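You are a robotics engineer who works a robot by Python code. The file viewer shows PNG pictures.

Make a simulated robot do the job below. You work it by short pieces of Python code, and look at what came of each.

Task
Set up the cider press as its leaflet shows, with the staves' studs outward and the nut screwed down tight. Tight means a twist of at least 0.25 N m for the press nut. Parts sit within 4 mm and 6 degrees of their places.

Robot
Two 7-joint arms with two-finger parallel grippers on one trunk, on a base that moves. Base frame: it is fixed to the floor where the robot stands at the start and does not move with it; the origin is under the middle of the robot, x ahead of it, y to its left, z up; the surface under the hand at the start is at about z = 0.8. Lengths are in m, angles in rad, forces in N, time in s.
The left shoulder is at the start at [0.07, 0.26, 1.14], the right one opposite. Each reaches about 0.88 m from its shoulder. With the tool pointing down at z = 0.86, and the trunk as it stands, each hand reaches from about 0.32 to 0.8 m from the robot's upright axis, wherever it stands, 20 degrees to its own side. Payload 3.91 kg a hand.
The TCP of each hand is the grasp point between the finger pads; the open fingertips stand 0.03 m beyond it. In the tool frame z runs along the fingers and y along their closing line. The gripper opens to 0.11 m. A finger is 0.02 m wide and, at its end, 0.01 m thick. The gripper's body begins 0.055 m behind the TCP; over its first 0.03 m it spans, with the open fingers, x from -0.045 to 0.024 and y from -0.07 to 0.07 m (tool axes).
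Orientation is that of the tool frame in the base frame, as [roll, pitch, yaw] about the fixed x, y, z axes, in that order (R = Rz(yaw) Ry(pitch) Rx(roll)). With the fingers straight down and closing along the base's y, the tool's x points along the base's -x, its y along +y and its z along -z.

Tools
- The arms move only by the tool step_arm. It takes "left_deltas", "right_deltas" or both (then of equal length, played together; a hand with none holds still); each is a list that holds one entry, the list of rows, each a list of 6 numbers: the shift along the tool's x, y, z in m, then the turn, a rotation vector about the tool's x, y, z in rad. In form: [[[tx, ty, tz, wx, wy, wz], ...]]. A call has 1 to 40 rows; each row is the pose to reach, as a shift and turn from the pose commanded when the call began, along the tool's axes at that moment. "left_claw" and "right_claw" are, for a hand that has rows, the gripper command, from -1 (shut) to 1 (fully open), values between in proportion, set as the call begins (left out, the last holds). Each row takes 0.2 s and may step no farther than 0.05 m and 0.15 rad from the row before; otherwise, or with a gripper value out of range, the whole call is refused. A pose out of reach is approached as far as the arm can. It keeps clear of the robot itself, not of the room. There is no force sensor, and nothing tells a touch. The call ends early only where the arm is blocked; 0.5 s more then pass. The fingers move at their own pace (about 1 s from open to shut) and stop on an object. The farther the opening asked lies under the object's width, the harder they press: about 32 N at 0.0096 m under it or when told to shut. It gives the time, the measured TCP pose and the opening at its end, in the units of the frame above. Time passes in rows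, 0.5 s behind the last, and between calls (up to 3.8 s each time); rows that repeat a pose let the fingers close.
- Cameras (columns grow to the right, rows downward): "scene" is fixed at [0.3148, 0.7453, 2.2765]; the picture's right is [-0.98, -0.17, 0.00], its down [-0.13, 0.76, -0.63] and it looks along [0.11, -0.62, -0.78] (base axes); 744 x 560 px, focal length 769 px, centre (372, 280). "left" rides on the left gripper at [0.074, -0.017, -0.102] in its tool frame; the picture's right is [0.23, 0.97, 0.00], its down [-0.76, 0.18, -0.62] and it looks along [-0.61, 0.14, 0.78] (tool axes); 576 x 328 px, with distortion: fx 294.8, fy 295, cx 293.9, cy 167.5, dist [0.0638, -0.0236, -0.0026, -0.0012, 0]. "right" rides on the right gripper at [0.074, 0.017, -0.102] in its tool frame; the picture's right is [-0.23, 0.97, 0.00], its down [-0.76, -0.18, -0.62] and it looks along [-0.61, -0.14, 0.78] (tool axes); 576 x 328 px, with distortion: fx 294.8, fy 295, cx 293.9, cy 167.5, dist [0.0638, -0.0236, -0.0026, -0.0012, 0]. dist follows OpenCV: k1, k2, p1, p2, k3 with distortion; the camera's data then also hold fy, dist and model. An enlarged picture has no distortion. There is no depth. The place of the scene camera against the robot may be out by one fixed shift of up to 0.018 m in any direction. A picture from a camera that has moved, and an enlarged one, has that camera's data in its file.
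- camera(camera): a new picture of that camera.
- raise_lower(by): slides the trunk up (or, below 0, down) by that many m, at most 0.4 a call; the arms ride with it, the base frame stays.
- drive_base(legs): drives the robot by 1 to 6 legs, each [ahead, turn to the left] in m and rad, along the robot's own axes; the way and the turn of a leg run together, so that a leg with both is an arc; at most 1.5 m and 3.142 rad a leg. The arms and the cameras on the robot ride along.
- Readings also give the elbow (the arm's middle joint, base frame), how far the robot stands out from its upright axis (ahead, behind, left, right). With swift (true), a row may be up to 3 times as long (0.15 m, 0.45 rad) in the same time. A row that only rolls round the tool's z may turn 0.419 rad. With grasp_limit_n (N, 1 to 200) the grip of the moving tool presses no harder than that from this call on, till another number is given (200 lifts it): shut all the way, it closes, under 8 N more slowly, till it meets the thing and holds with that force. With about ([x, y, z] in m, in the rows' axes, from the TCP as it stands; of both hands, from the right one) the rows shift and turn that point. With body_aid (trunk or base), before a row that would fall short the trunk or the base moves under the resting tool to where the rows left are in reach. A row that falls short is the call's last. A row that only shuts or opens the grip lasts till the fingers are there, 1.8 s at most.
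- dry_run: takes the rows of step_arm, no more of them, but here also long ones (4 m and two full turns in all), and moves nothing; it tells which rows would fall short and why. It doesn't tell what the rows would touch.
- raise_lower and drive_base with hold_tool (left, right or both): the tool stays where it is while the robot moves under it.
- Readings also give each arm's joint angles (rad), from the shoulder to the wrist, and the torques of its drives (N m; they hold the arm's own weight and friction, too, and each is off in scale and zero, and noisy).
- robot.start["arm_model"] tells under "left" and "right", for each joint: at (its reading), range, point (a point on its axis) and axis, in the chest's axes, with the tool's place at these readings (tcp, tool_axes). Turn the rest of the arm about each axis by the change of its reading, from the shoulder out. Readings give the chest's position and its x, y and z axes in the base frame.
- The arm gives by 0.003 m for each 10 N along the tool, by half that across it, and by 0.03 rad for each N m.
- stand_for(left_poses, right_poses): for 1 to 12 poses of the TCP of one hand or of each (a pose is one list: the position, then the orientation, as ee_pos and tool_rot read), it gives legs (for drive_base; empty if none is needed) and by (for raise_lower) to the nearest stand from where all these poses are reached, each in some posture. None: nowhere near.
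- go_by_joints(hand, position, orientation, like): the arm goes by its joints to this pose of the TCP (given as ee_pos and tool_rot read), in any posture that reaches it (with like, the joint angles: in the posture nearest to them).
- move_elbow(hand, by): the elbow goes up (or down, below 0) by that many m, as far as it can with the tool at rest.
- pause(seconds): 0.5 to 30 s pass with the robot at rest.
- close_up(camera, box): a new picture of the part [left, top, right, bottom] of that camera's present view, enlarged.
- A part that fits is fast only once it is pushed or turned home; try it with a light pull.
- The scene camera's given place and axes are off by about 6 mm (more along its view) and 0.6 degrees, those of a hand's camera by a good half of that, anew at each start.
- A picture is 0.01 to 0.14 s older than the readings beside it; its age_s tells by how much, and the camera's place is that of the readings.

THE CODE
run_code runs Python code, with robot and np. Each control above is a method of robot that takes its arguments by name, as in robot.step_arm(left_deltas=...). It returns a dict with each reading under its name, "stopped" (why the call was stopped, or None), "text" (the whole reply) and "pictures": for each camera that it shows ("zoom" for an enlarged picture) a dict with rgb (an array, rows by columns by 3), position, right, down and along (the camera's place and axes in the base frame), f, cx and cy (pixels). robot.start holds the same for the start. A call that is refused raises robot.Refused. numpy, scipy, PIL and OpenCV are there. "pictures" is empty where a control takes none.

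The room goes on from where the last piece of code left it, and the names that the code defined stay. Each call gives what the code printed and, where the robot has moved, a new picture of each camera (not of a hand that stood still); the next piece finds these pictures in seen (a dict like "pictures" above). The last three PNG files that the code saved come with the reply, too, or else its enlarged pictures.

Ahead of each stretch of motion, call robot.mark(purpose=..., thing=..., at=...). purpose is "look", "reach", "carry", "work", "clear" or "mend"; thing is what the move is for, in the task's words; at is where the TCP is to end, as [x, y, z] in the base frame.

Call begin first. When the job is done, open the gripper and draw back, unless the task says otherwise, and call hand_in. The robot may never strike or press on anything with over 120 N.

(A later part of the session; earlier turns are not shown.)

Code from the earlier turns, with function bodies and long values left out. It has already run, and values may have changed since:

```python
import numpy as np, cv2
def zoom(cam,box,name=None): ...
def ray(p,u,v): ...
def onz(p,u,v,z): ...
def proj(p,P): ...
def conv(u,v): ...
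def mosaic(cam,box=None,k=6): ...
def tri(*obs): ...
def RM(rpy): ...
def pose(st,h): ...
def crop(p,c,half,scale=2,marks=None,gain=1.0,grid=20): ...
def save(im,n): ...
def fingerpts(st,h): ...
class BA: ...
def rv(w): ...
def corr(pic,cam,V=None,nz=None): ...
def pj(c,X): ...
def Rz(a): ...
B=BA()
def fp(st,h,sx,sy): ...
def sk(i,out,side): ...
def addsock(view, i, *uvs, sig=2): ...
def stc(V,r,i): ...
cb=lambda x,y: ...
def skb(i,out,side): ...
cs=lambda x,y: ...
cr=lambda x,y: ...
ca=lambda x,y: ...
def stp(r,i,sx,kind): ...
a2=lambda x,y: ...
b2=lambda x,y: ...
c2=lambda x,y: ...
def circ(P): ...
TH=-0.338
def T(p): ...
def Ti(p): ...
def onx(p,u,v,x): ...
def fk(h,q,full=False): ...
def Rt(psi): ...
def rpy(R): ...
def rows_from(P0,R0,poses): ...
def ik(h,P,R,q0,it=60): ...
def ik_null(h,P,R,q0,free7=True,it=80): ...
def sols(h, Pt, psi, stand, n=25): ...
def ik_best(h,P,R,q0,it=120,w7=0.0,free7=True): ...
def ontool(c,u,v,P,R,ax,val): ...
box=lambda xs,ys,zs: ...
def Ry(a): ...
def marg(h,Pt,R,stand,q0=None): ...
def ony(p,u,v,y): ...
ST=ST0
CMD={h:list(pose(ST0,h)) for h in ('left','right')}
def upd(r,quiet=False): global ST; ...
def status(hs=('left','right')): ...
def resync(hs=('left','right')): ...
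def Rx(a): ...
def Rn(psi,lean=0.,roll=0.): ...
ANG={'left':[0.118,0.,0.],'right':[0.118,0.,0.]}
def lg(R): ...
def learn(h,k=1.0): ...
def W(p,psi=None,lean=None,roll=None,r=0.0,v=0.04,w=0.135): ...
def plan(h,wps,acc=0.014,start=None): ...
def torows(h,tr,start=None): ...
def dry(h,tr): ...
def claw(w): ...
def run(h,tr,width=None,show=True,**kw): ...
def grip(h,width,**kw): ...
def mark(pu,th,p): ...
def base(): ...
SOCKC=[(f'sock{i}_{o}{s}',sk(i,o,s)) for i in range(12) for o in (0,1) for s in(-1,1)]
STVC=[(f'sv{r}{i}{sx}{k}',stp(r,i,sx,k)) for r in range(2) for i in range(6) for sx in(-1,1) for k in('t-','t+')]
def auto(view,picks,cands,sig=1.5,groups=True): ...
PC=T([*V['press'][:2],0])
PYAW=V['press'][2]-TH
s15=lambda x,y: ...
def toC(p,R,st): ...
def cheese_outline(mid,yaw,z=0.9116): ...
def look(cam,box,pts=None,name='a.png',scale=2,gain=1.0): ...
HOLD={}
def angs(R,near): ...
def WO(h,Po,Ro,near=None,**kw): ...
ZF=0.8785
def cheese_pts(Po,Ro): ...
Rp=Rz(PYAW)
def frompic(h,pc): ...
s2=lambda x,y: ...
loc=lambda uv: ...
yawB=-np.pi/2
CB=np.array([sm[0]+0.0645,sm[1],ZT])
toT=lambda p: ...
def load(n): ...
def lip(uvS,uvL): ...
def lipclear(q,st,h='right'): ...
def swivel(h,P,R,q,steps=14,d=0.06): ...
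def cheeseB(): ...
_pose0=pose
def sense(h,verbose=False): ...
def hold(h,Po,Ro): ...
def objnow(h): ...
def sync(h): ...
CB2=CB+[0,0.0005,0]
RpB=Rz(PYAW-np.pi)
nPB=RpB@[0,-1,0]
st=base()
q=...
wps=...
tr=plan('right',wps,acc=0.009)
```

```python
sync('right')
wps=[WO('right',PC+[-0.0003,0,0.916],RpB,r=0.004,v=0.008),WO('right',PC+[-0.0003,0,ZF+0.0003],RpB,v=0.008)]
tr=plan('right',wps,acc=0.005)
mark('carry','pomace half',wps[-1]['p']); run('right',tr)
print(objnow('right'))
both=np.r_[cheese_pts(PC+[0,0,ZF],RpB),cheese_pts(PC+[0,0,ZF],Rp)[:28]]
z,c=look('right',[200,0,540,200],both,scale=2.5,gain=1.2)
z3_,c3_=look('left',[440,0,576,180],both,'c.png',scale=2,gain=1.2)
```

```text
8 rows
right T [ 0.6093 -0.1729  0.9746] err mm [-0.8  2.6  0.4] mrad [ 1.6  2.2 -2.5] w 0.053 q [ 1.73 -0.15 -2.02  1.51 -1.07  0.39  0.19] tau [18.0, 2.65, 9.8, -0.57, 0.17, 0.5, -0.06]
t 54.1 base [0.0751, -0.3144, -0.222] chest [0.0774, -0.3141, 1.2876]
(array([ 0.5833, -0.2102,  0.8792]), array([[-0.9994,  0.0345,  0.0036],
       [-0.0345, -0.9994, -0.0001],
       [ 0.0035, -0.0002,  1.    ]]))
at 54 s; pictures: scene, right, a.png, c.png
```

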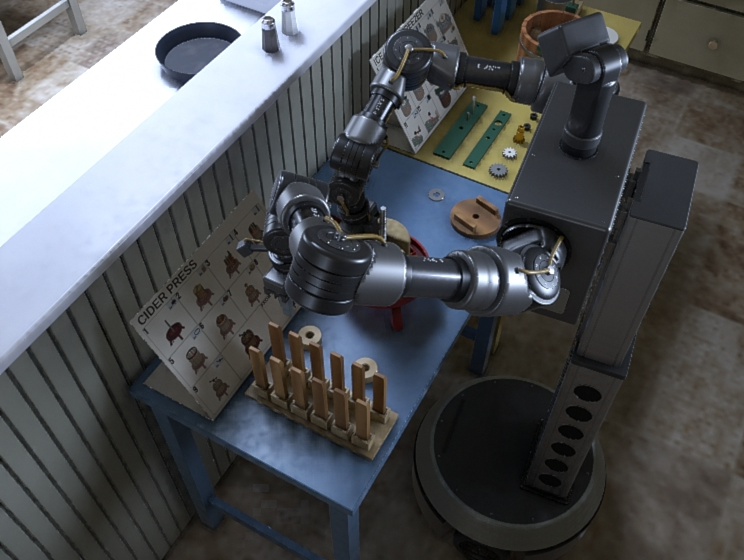

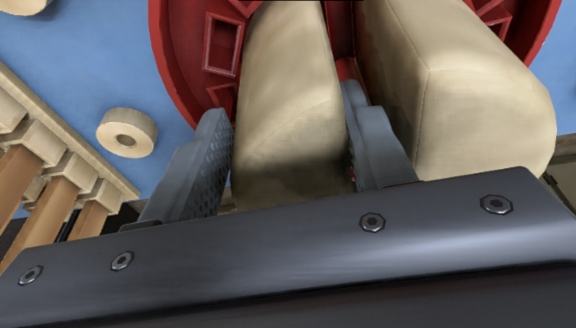

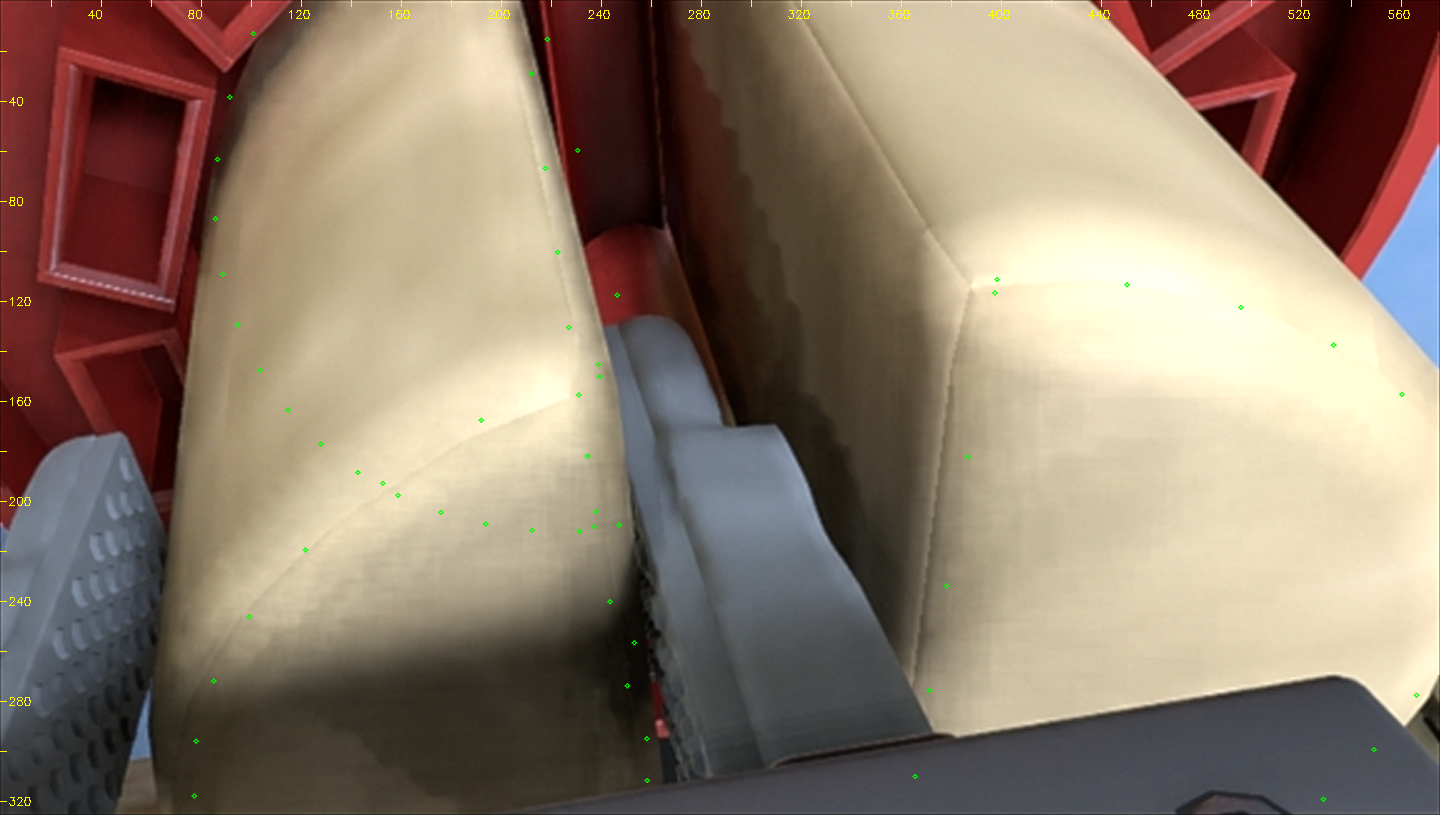

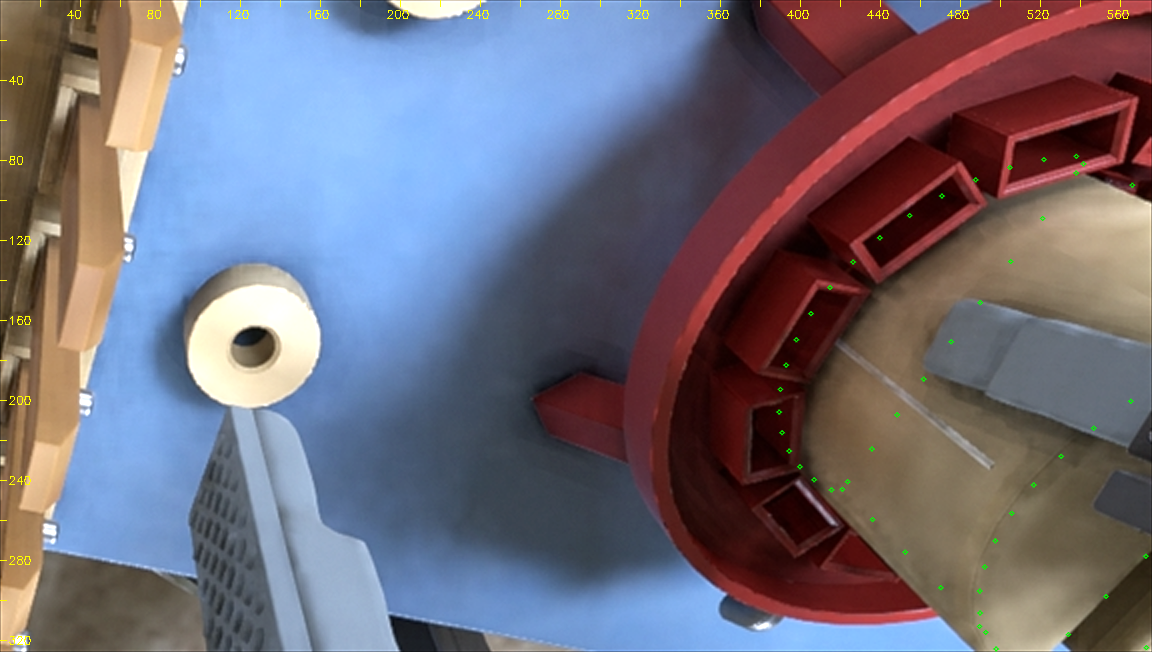

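```python
p=T(CMD['right'][0])+[0,0.0015,0.0005]
mark('clear','pomace half',p); run('right',plan('right',[W(p,v=0.003)])*4,width=0.0585)
z,c=look('right',[200,0,540,200],both,scale=2.5,gain=1.2)
```

```text
4 rows
right T [ 0.6095 -0.1739  0.9753] err mm [-1.5  0.2  0.6] mrad [ 1.6  2.2 -2.5] w 0.0589 q [ 1.73 -0.15 -2.02  1.5  -1.07  0.4   0.19] tau [16.22, 1.32, 7.86, -0.66, 0.1, 0.22, -0.1]
t 55.0 base [0.0751, -0.3144, -0.222] chest [0.0769, -0.3141, 1.2877]
at 55 s; pictures: scene, right, a.png
```

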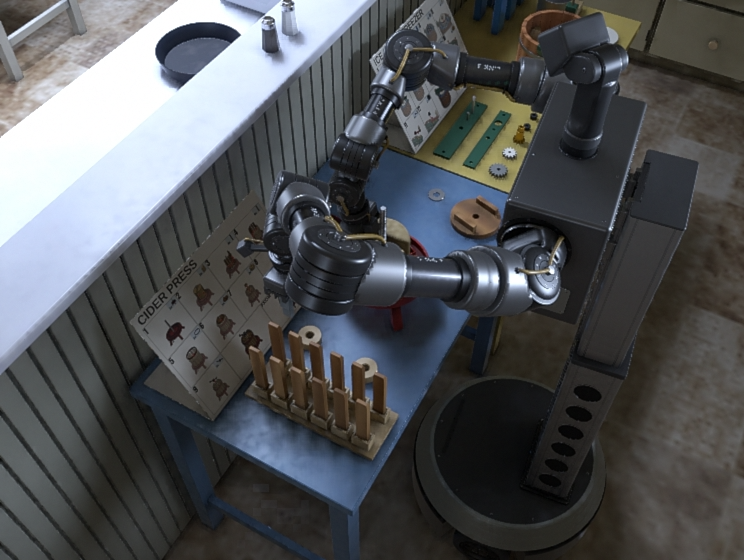

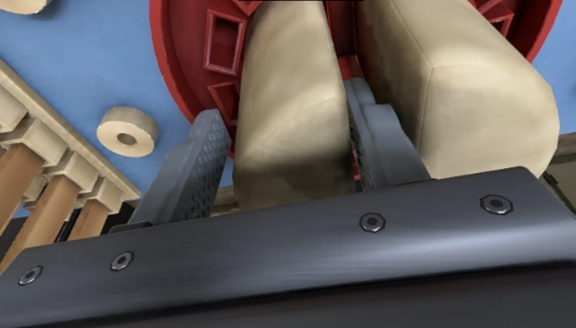

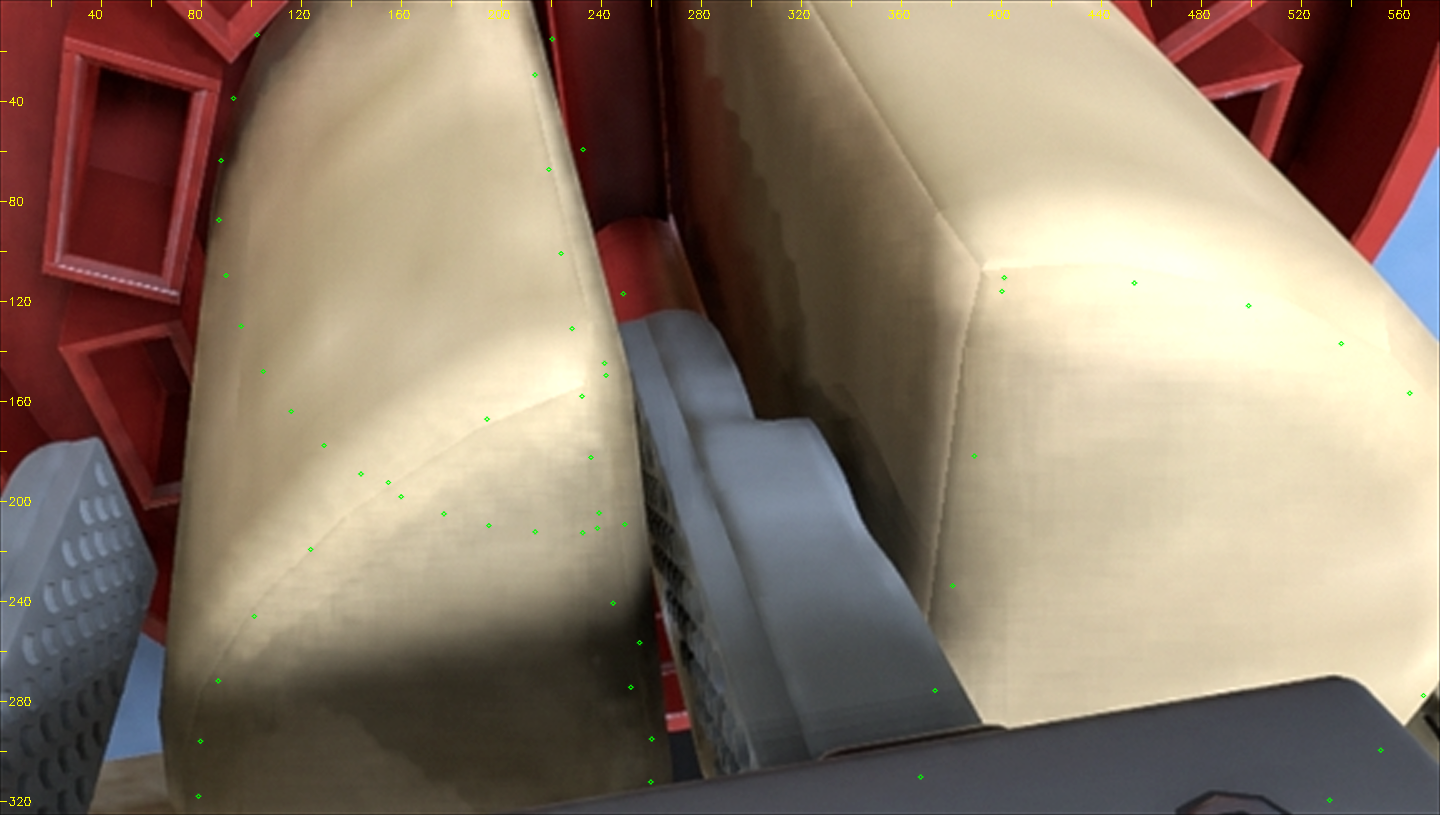

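```python
p0=T(CMD['right'][0]); tz=T(CMD['right'][1][:,2]); wait=[0.665,-0.51,1.17]
wps=[W(p0-tz*0.05,v=0.009,r=0.005),W(p0-tz*0.125,r=0.035,v=0.025),W([0.655,-0.33,1.15],0.75*np.pi,-0.05,0,r=0.05),W(wait,np.pi/2,0,0)]
tr=plan('right',wps,acc=0.009); print(len(tr),dry('right',tr))
mark('clear','pomace half',wait); run('right',tr)
mark('reach','stave',[0.516,0.10,1.13])
r=upd(robot.drive_base(legs=[[-0.085,0]])); sync('left'); sync('right'); status(); print(base())
```

```text
23 every row is in reach
23 rows
right T [ 0.6614 -0.5091  1.1704] err mm [-3.1  2.1  0.4] mrad [ 0.1 -2.8  2.8] w 0.0589 q [ 2.3   0.71 -2.11  2.09 -1.27  0.44  1.42] tau [12.48, -5.66, 7.59, -1.95, -0.01, 0.0, -0.11]
t 60.1 base [0.0751, -0.3144, -0.222] chest [0.0766, -0.3134, 1.2883]
left T [0.5135 0.1006 1.1312] err mm [-0.   0.2  0.3] mrad [ 1.2 -0.4  0.7] w 0.0361 q [ 2.3   0.73 -2.3   2.05 -1.15  0.37 -0.48] tau [14.74, -7.01, 8.71, -2.26, 0.26, -0.26, 0.13]
right T [ 0.5743 -0.5201  1.1731] err mm [-1.3  0.2  0.8] mrad [0.3 0.1 0.5] w 0.0589 q [ 2.3   0.71 -2.11  2.09 -1.28  0.44  1.43] tau [12.56, -5.08, 7.49, -2.07, 0.12, -0.11, -0.05]
t 61.6 base [-0.0048, -0.2927, -0.22] chest [-0.011, -0.2945, 1.288]
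(np.float64(0.09253117361501856), np.float64(-0.27773064632738553), 0.11800000000000002, 1.288)
at 62 s; pictures: scene, right, left
```

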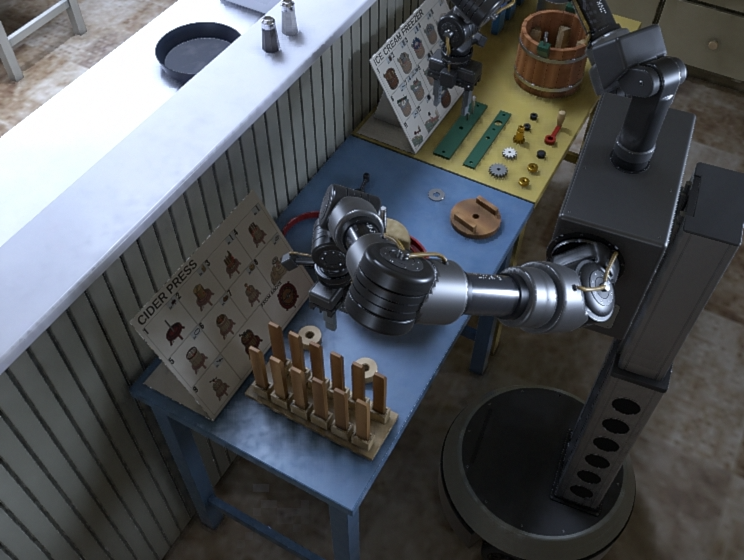

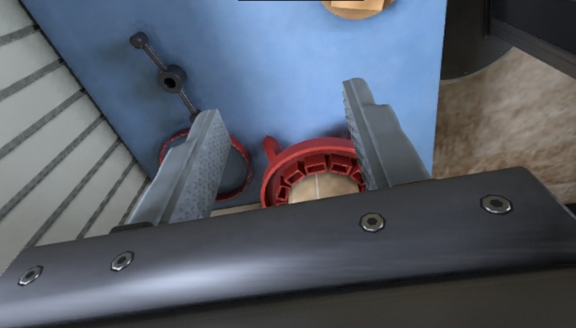

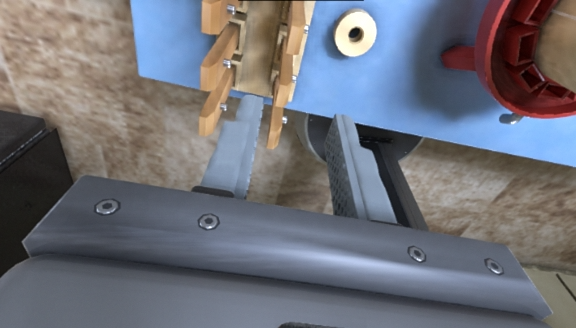

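```python
ST3=ST
ML3=mosaic('left',[190,0,576,160],k=4); MR3=mosaic('right',[130,20,400,215],k=4)
B.view('L3','left',ML3,ST3);B.view('R3','right',MR3,ST3); V=B.V()
save(crop(ML3,(772,320),(772,320),1.25,[pj(B.camera('L3',V),f(V)) for _,f in SOCKC+STVC],grid=40),'a.png'); save(crop(MR3,(540,390),(540,390),1.5,[pj(B.camera('R3',V),f(V)) for _,f in SOCKC],grid=40,gain=1.3),'b.png')
```

```text
at 62 s; pictures: a.png, b.png
```

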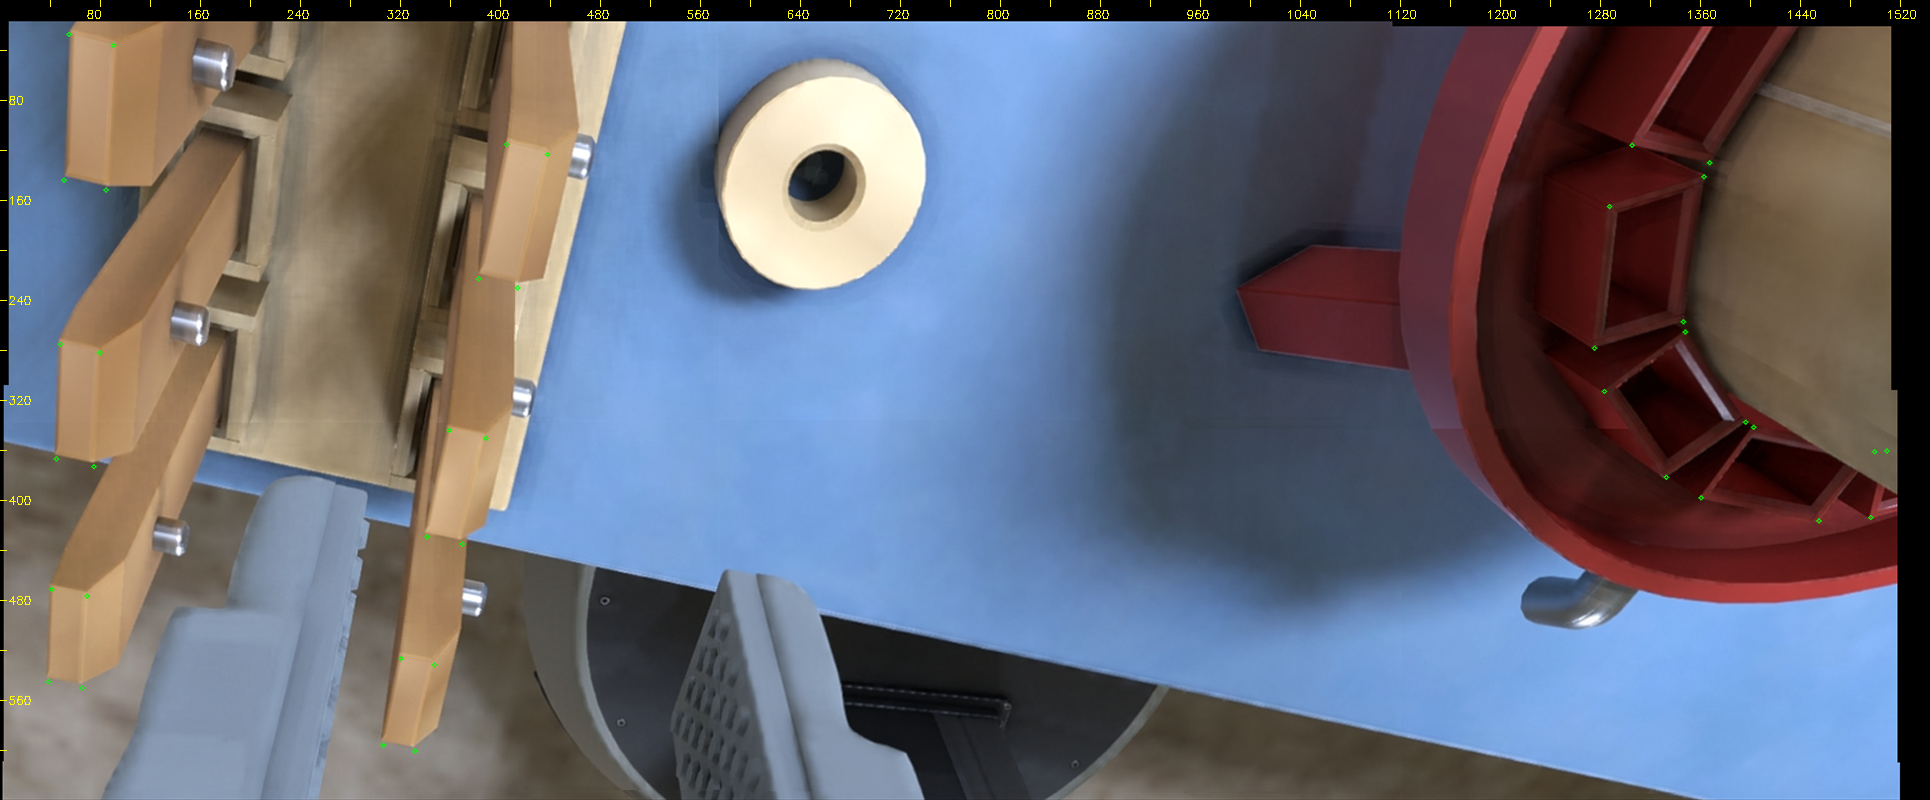

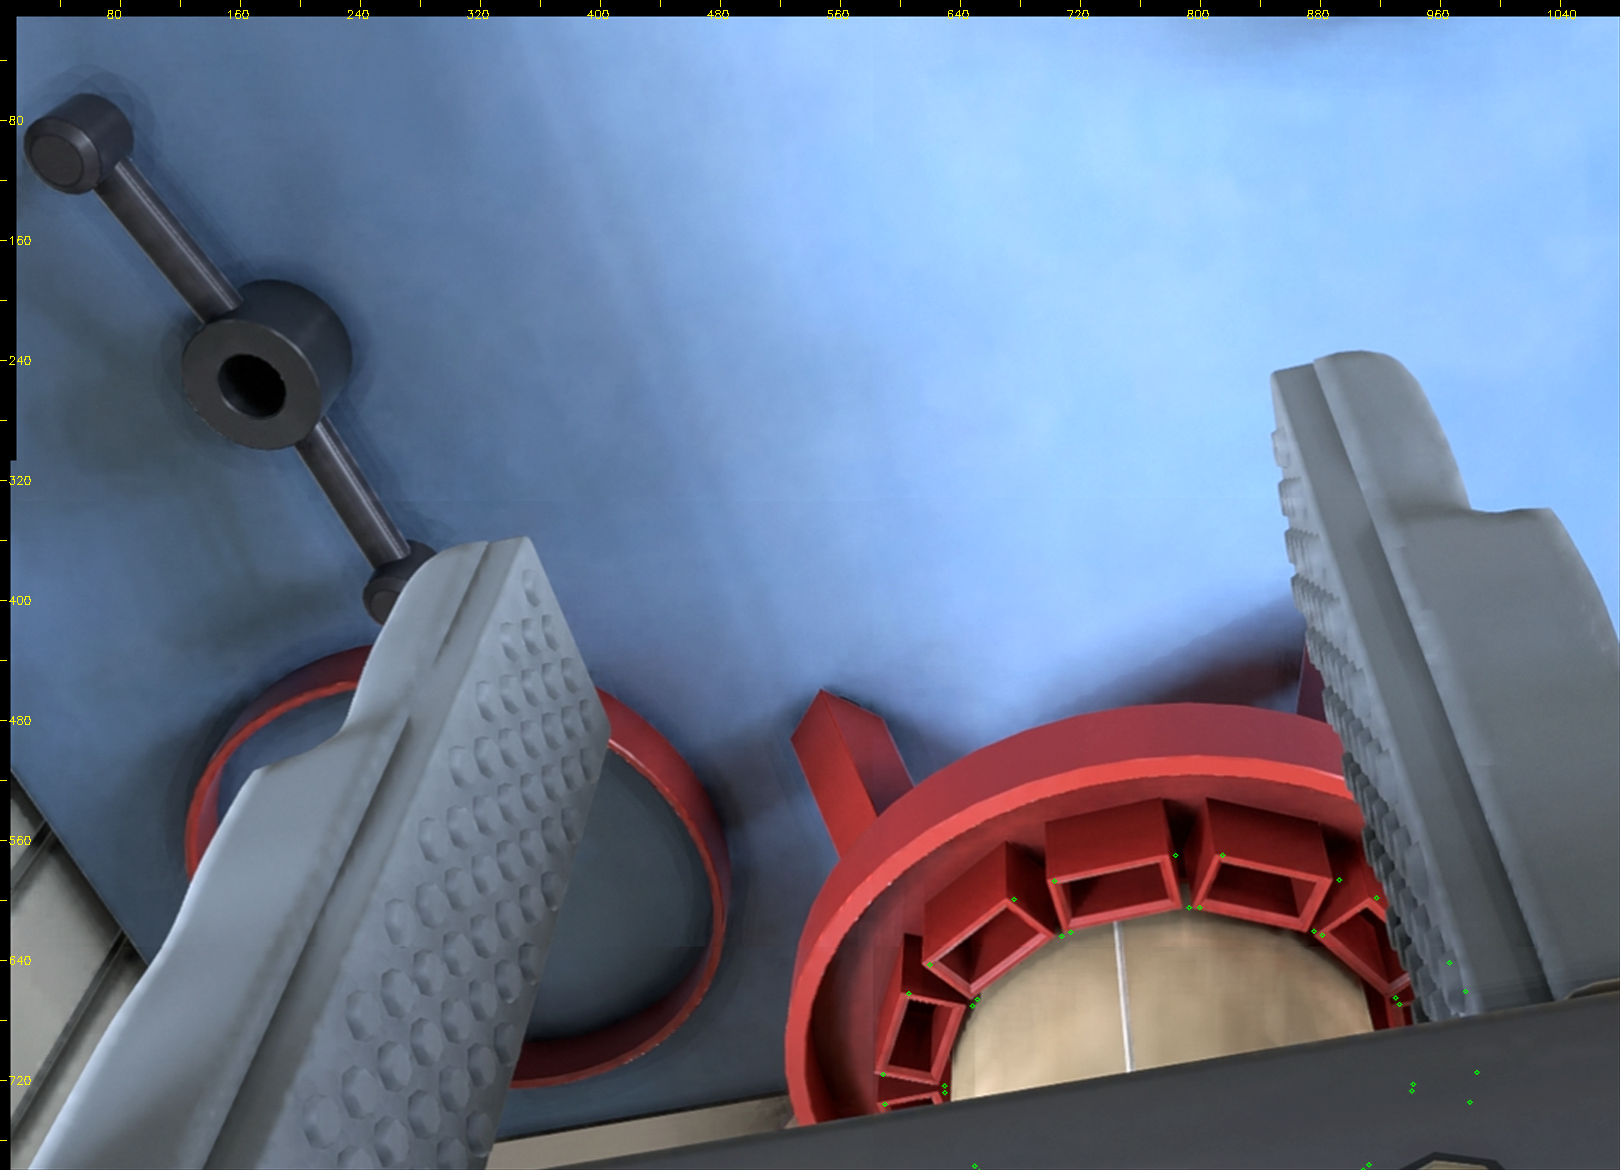

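```python
u125=lambda L:[((x-.125)/1.25,(y-.125)/1.25) for x,y in L]; u15=lambda L:[((x-.25)/1.5,(y-.25)/1.5) for x,y in L]
auto('L3',u125([(108,186),(65,176),(59,342),(101,350),(95,462),(56,455),(51,587),(88,593),(83,684),(48,678),(506,141),(549,150),(517,283),(478,274),(449,427),(487,434),(463,540),(426,534),(400,654),(435,659),(416,746),(383,741)]),STVC)
auto('L3',u125([(1610,207),(1705,176),(1684,321),(1594,347),(1604,391),(1666,477),(1702,498),(1819,520),(1632,145),(1710,162)]),SOCKC,sig=2)
auto('R3',u15([(1047,879),(1168,853),(1183,906),(1063,931),(1215,854),(1332,878),(1307,929),(1192,907),(1006,898),(1055,935),(970,998),(923,963),(903,992),(965,1005),(938,1084),(875,1072),(1315,934),(1369,897)]),SOCKC)
B.pt('nut',('R3',u15([(252,385)])[0]));B.pt('knob2',('R3',u15([(57,158)])[0]));B.pt('block1',('L3',u125([(824,186)])[0]))
for k in B.P:
    if k[:3]=='nz_': B.P[k]['sig']=np.array([.0007]*3+[.0014]*3)
B.solve(show=5); B.show('cam_left','cam_right','press','sock','zfloor','rack','rackp','stv','spindle','nut','block1','nz_L3','nz_R3')
V=B.V(); PC=T([*V['press'][:2],0]); PYAW=V['press'][2]-TH; RYAW=V['rack'][2]-TH; ZS=V['press'][3]; RS=V['sock'][:2].mean(); print(PC,PYAW,RYAW,ZS,RS,[T(stc(V,r,i)).round(4) for r in (0,1) for i in (0,5)])
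```

```text
L3 shift (0, -2) dist [2. 2. 1. 1. 2. 1. 1. 1. 1. 1. 0. 2. 2. 2. 0. 2. 1. 1. 1. 3. 2. 1.]
L3 shift (0, 0) dist [1. 1. 1. 1. 0. 0. 1. 1. 0. 1.]
R3 shift (-4, 0) dist [1. 1. 1. 1. 1. 1. 1. 1. 1. 1. 1. 1. 1. 1. 1. 2. 1. 1.]
rms px 1.762416587271295 cost 168.04987008457738 n 378
  big S0 ftip [ 2.3 -6.1]
  big L1 sock3_01 [2.5 5.1]
  big L2 fing [6.3 5.3]
  big L2 fing [5.  3.6]
  big L2 fing [4.  9.1]
cam_left [-0.0007  0.0017 -0.0071 -0.0001 -0.0041 -0.0034] +- [0.0002 0.0004 0.0009 0.0015 0.0012 0.0012]
cam_right [ 0.0047  0.0041  0.0047 -0.0017  0.006  -0.    ] +- [0.0003 0.0004 0.0008 0.0016 0.0015 0.0012]
press [ 0.4821 -0.3946 -0.3015  0.9038] +- [0.0004 0.0004 0.0012 0.0009]
sock [0.0667 0.0852 0.0164] +- [0.0001 0.0001 0.0001]
zfloor [0.8785] +- [0.0011]
rack [ 0.4304 -0.0439 -0.3371  0.9814] +- [0.0005 0.0006 0.0021 0.0008]
rackp [0.0499 0.0698 0.0002] +- [0.0001 0.0003 0.0003]
stv [ 0.011  -0.0009  0.006   0.0059  0.0117  0.0129] +- [0.     0.0002 0.0002 0.0002 0.0003 0.0001]
spindle [ 0.4826 -0.395   1.0839] +- [0.0005 0.0005 0.0012]
nut [ 0.5912 -0.6823  0.8296] +- [0.0008 0.0007 0.0015]
block1 [ 0.4794 -0.1523  0.8233] +- [0.0006 0.0006 0.0012]
nz_L3 [ 0.0002  0.0003 -0.0001 -0.0002  0.0003 -0.0008] +- [0.0005 0.0005 0.0005 0.0012 0.0011 0.001 ]
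nz_R3 [ 0.0007  0.      0.0001 -0.0001  0.0013 -0.0002] +- [0.0006 0.0006 0.0006 0.0012 0.0013 0.0012]
[ 0.5857 -0.2124  0.    ] 0.03647773073896654 0.0009327203137118323 0.9037787702907767 0.07595563568590985 [array([0.4206, 0.1013, 0.9814]), array([0.6701, 0.1015, 0.9814]), array([0.4207, 0.1712, 0.9814]), array([0.6701, 0.171 , 0.9814])]
at 62 s; pictures: none, as the robot has not moved
```

```python
SL=0.170; ZG=0.9814-0.007
def stave_pos(r,i): return T(stc(B.V(),r,i))
def stave_pts(Po,Ro,top=True):  # origin at the foot; stud toward -y
    L=[[sx*0.013,sy*0.006,z] for sx in(-1,1) for sy in(-1,1) for z in (0,0.04,0.08,0.12,SL-0.012)]+[[sx*0.011,y,SL] for sx in(-1,1) for y in(-0.001,0.006)]
    return np.array([Ti(Po+Ro@np.array(l)) for l in L])
s=stave_pos(0,0); hov=np.array([s[0],s[1],1.024])
sync('left'); tr=plan('left',[W(hov,np.pi+RYAW,0,0,v=0.03)],acc=0.009); print(dry('left',tr))
mark('reach','stave',hov); run('left',tr)
P,R=sense('left',True); print(T(P)-hov)
z,c=look('left',[190,0,390,200],stave_pts(s-[0,0,SL],Rz(RYAW)),scale=2)
```

```text
every row is in reach
9 rows
left T [0.4223 0.1016 1.0241] err mm [ 1.7 -0.3  0.1] mrad [-2.1  1.8 -4.9] w 0.0361 q [ 2.02  0.92 -2.23  2.38 -1.18 -0.01 -0.32] tau [12.45, -6.29, 8.29, 0.72, 0.06, -0.16, 0.09]
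t 63.8 base [-0.0045, -0.2928, -0.22] chest [-0.0056, -0.2946, 1.2902]
pic-reading [ 0.9  0.3 -0.6] [-0.1  0.8  1.8]
[ 0.0021  0.0004 -0.0002]
at 64 s; pictures: scene, right, left, a.png
```

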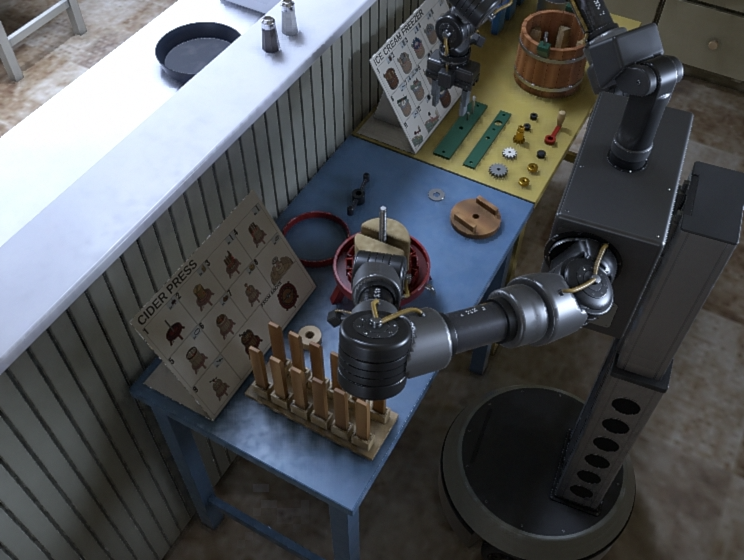

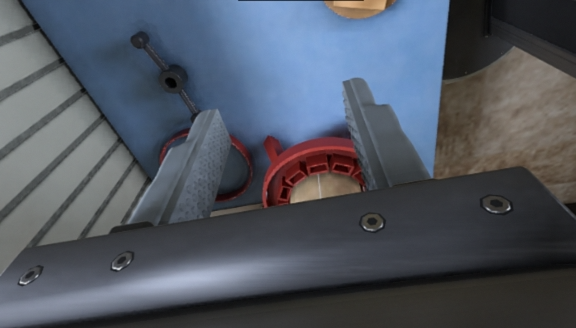

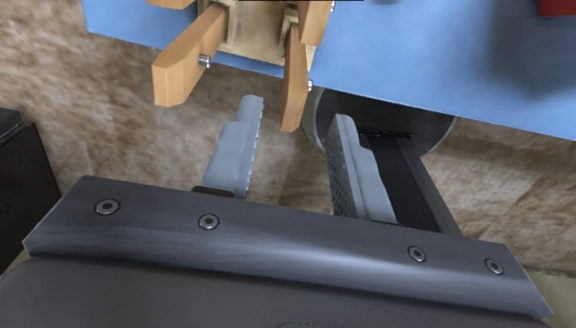

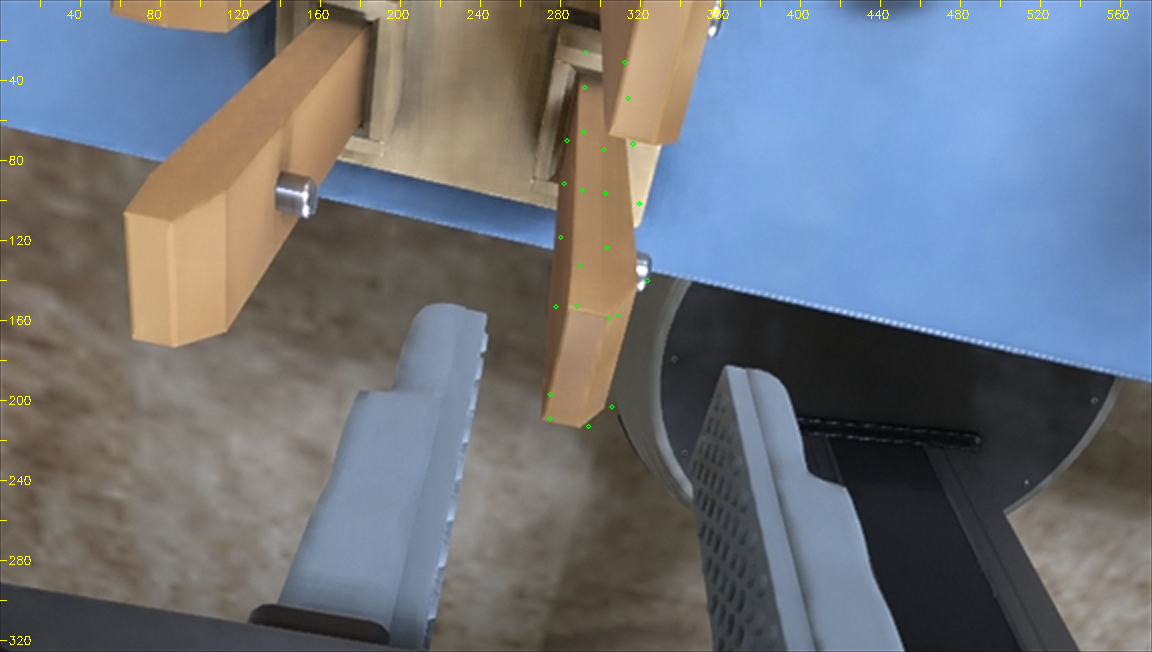

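```python
sync('left'); g=np.array([s[0],s[1]+0.0007,ZG])
mark('reach','stave',g); run('left',plan('left',[W(g,np.pi+RYAW,0,0,v=0.014)],acc=0.008))
P,R=sense('left',True); print(T(P)-g,angs(R,np.pi))
grip('left',0.0)
hold('left',s-[0,0,SL],Rz(RYAW)); print(HOLD['left'][0],lg(HOLD['left'][1]@np.diag([1,-1,-1.])))
z,c=look('left',[190,0,390,200],stave_pts(s-[0,0,SL],Rz(RYAW)),scale=2)
```

```text
6 rows
left T [0.4207 0.1019 0.9743] err mm [ 0.  -0.2 -0.1] mrad [-2.1  1.8  6.1] w 0.0361 q [ 1.85  0.92 -2.2   2.33 -1.15 -0.15 -0.36] tau [13.06, -3.06, 8.38, 1.97, 0.18, -0.15, 0.1]
t 65.4 base [-0.0045, -0.2928, -0.22] chest [-0.0064, -0.2946, 1.288]
pic-reading [ 0.4  0.3 -0.4] [ 0.3  2.7 -0.4]
[ 0.0003  0.     -0.0003] (np.float64(3.148413084289639), np.float64(-0.0023517366502354697), np.float64(-0.002432041992705525))
1 rows
left T [0.4208 0.1018 0.9741] err mm [ 0.  -0.3 -0.3] mrad [-4.   2.5  6.1] w 0.0111 q [ 1.85  0.92 -2.2   2.33 -1.15 -0.15 -0.36] tau [13.18, -3.18, 8.04, 1.39, 0.09, -0.13, 0.05]
t 66.4 base [-0.0045, -0.2928, -0.22] chest [-0.0065, -0.2947, 1.288]
pic-reading [ 0.5  0.3 -0.4] [ 1.8  2.8 -0.4]
[0.     0.     0.1625] [0.0037 0.0024 0.0059]
at 66 s; pictures: scene, left, a.png
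```

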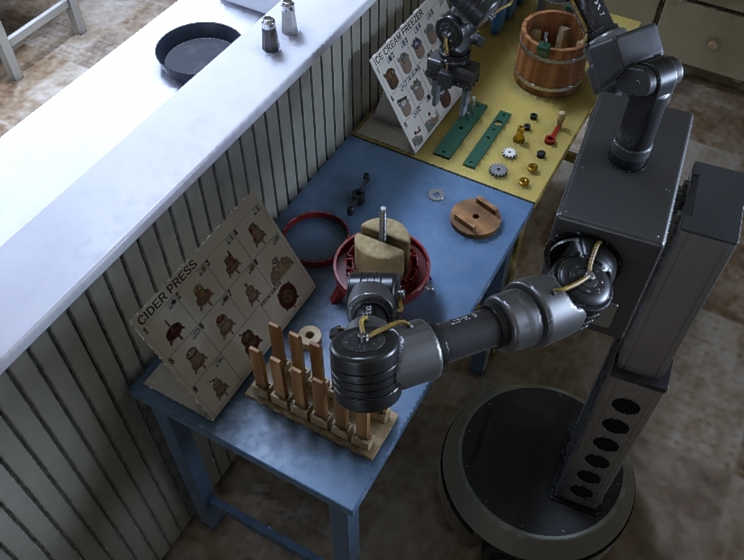

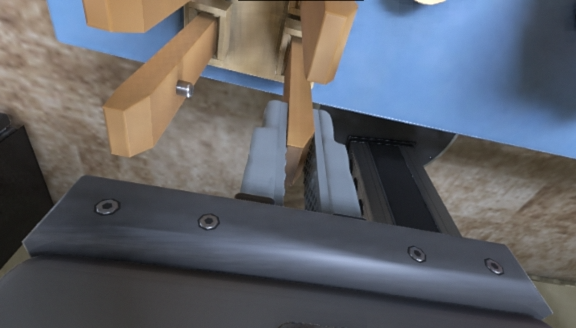

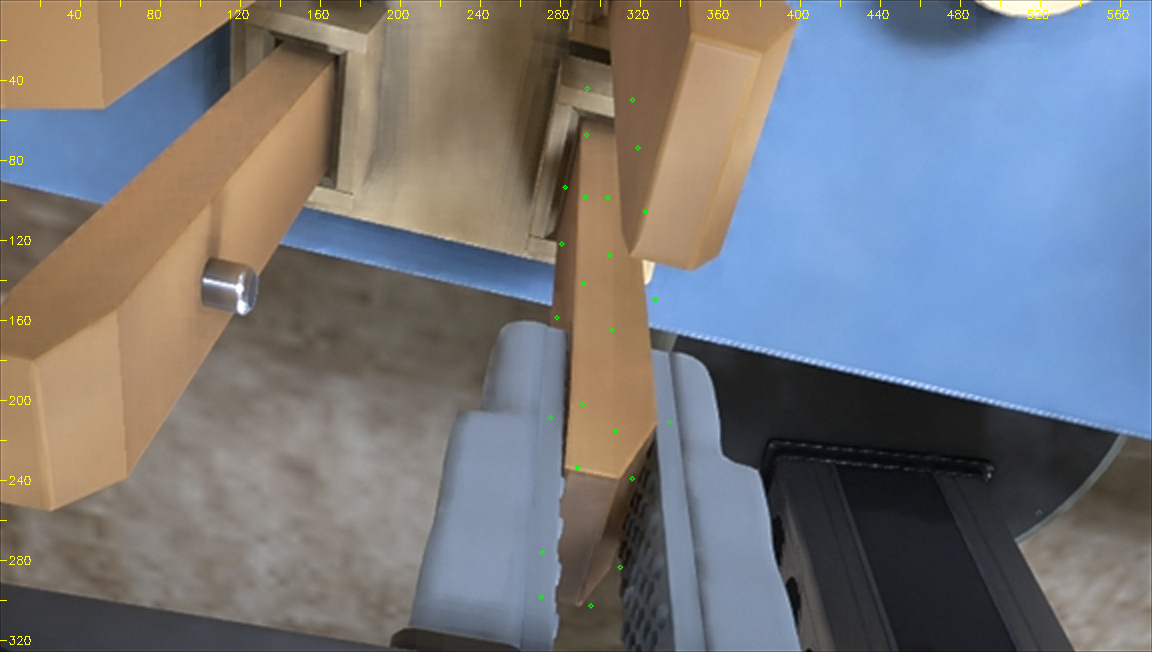

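```python
PLACED=[]; INRACK=[(r,i) for r in range(2) for i in range(6) if (r,i)!=(0,0)]
def sock(i):
    a=PYAW+i*np.pi/6; e=np.array([np.cos(a),np.sin(a),0]); return PC+RS*e,Rz(a+np.pi/2),e
def boxd(P,c,R,half):
    d=np.abs((P-c)@R)-half; return np.linalg.norm(np.maximum(d,0),axis=1)+np.minimum(d.max(1),0)
def cyld(P,c,r,ztop):
    d=np.stack([np.linalg.norm(P[:,:2]-c[:2],axis=1)-r,P[:,2]-ztop],1); return np.linalg.norm(np.maximum(d,0),axis=1)+np.minimum(d.max(1),0)
def obst(P):
    D={'pomace':cyld(P,PC,0.065,0.99),'spindle':cyld(P,PC,0.008,1.084),'tray':cyld(P,PC,0.12,0.905),'rack':boxd(P,np.array([0.545,0.136,0.82]),np.eye(3),np.array([0.15,0.05,0.022]))}
    for i in PLACED: c,R,_=sock(i); D[f's{i}']=boxd(P,c+[0,0,0.965],R,np.array([0.013,0.006,0.085]))
    for r,i in INRACK: D[f'r{r}{i}']=boxd(P,stave_pos(r,i)-[0,0,0.085],np.eye(3),np.array([0.013,0.009,0.085]))
    k=min(D,key=lambda k:D[k].min()); return k,round(float(D[k].min()),3)
SP=np.array([[sx*0.013,sy*0.006,z] for sx in(-1,0,1) for sy in(-1,1) for z in np.linspace(0,SL,12)])
def clear_stave(h,tr):
    out=[]
    for p,R,a in tr:
        Po=T(p+R@HOLD[h][0]); Ro=Rz(TH).T@R@HOLD[h][1]; out.append(obst(Po+SP@Ro.T))
    return out
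ZH=ZS+0.007
f0=s-[0,0,SL]; c6,R6,e6=sock(6); sync('left')
wps=[WO('left',f0+[0,0,0.052],Rz(RYAW),r=0.01,v=0.016),WO('left',[0.44,-0.02,0.945],Rz(-0.5),r=0.04),WO('left',c6+e6*0.035+[0,0.02,0.94],R6,r=0.025,v=0.035),WO('left',c6+[0,0,ZH],R6,v=0.014)]
tr=plan('left',wps,acc=0.009); print(len(tr),dry('left',tr),clear_stave('left',tr))
mark('carry','stave',wps[-1]['p']); run('left',tr)
Po,Ro=objnow('left'); print(Po-c6,lg(Ro@R6.T))
def sock_pts(i,inner=True):
    c,R,_=sock(i); L=[[sx*0.0164,sy*0.00925,ZS] for sx in(-1,1) for sy in(-1,1)]+[[sx*0.0135,sy*0.0064,ZS-0.002] for sx in(-1,1) for sy in(-1,1)]
    return np.array([Ti(c+R@np.array(l)) for l in L])
z,c=look('left',[250,0,346,54.6],None,scale=2.5,gain=1.3)
z2,c2_=look('left',[190,0,390,114],np.r_[stave_pts(Po,Ro),sock_pts(6),sock_pts(7),sock_pts(5)],'b.png',scale=2.5,gain=1.3)
```

```text
20 every row is in reach [('rack', -0.018), ('rack', -0.014), ('rack', 0.002), ('rack', 0.018), ('r01', 0.021), ('r01', 0.035), ('r01', 0.064), ('r01', 0.09), ('tray', 0.104), ('tray', 0.087), ('tray', 0.07), ('tray', 0.054), ('tray', 0.043), ('tray', 0.037), ('tray', 0.036), ('tray', 0.033), ('tray', 0.024), ('tray', 0.015), ('pomace', 0.008), ('pomace', 0.005)]
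20 rows
left T [ 0.5111 -0.217   1.0721] err mm [ 0.1 -1.6 -1.2] mrad [ 4.5 -4.6 -1.6] w 0.011 q [ 1.99  0.01 -1.92  1.94 -1.11  0.27 -1.3 ] tau [17.81, 1.72, 9.24, -1.54, 0.02, -0.01, 0.02]
t 70.9 base [-0.0045, -0.2928, -0.22] chest [-0.0058, -0.295, 1.2861]
[0.0016 0.0003 0.9098] [ 0.0057 -0.0027 -0.0015]
at 71 s; pictures: scene, left, a.png, b.png
```

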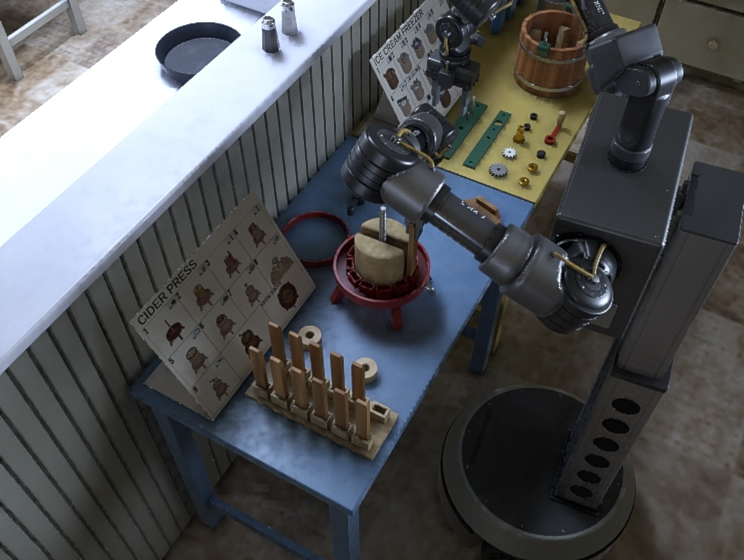

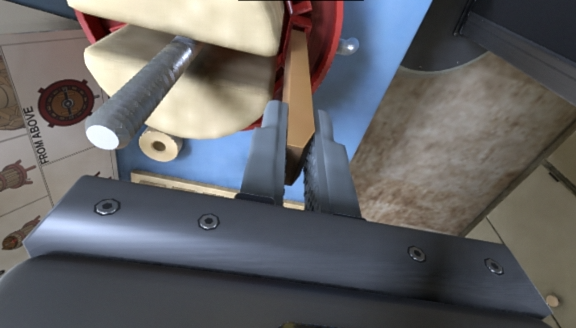

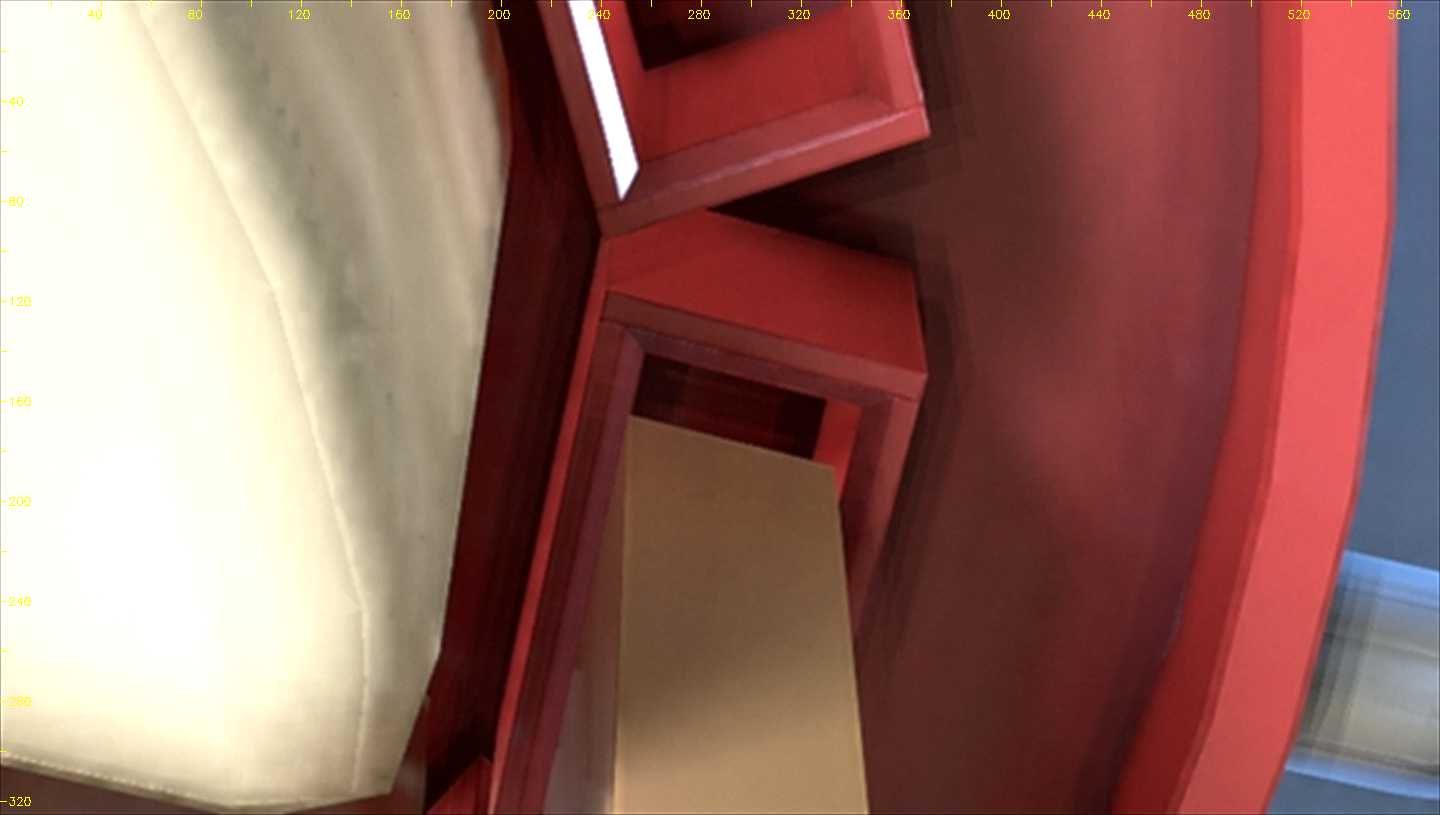

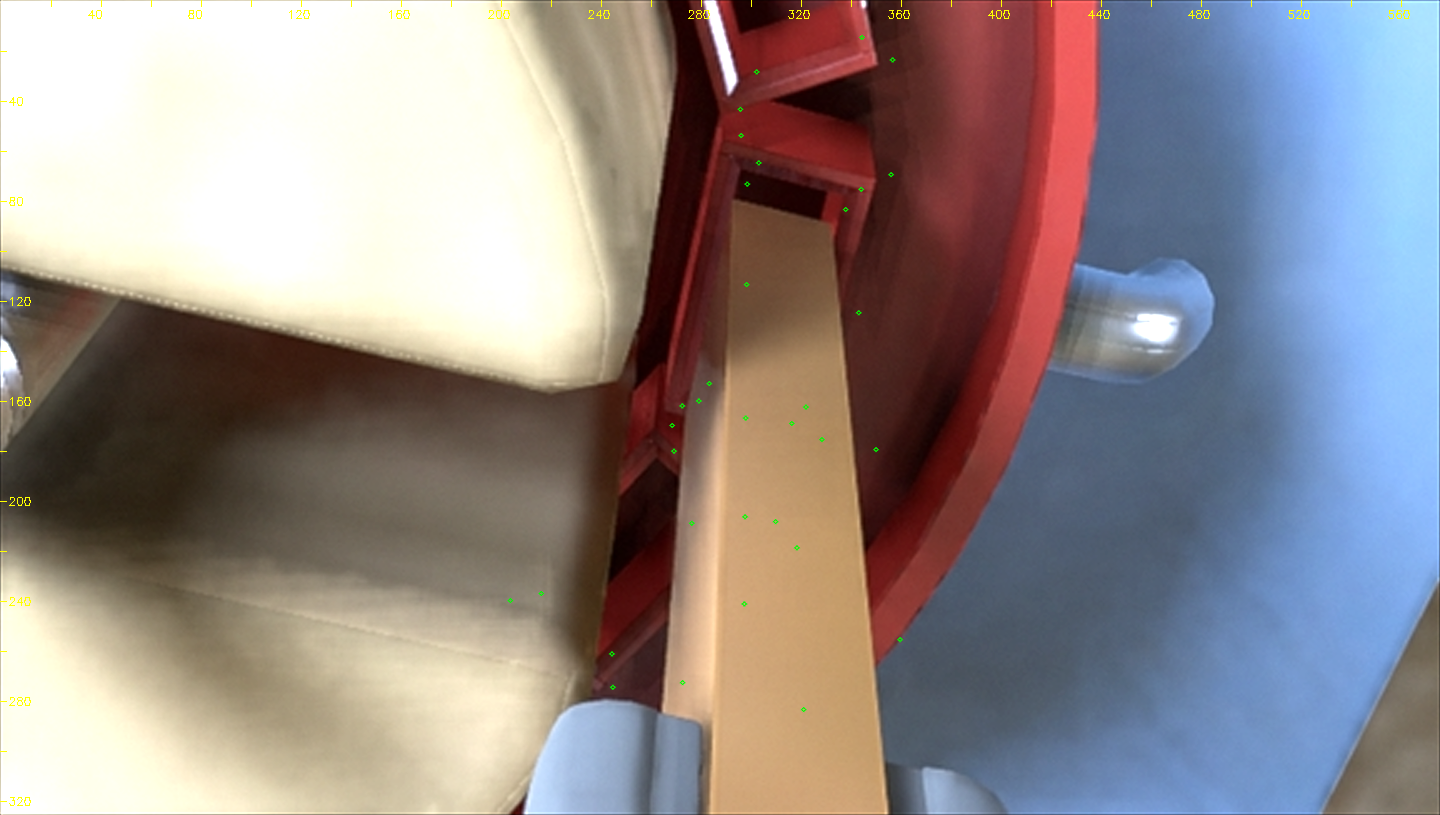

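```python
s25=lambda x,y:((x-.75)/2.5,(y-.75)/2.5)
def rel(c,i,foot,rim,zfoot):
    cc,R,_=sock(i)
    F=np.array([R.T@(T(onz(c,*p,zfoot))-cc) for p in foot]); S_=np.array([R.T@(T(onz(c,*p,ZS))-cc) for p in rim])
    print('foot',(F[:,:2]*1000).round(1).tolist(),'rim',(S_[:,:2]*1000).round(1).tolist())
    d=(F.mean(0)-[0.013,0,0])-(S_.mean(0)-[0.0164,0,0]); d[2]=0; return d
print(rel(c,6,[s25(628,414),s25(835,467)],[s25(608,290),s25(927,375)],Po[2]))
print([ (sock(6)[1].T@(T(onz(c,*s25(*p),ZS-0.0015))-sock(6)[0]))*1000 for p in [(643,348),(862,405)]])
z2,c2_=look('scene',[385,235,447,300],np.r_[stave_pts(Po,Ro),sock_pts(6)],'b.png',scale=1.5,gain=1.6)
z3_,c3_=look('right',[330,130,426,215],np.r_[stave_pts(Po,Ro),sock_pts(6)],'c.png',scale=2,gain=1.4)
```

```text
foot [[10.8, 8.9], [10.8, -3.3]] rim [[15.5, 11.2], [15.4, -7.7]]
[-0.0012  0.001   0.    ]
[array([ 12.5875,   8.4695, 902.2788]), array([ 12.5641,  -4.6206, 902.2788])]
at 71 s; pictures: b.png, c.png
```

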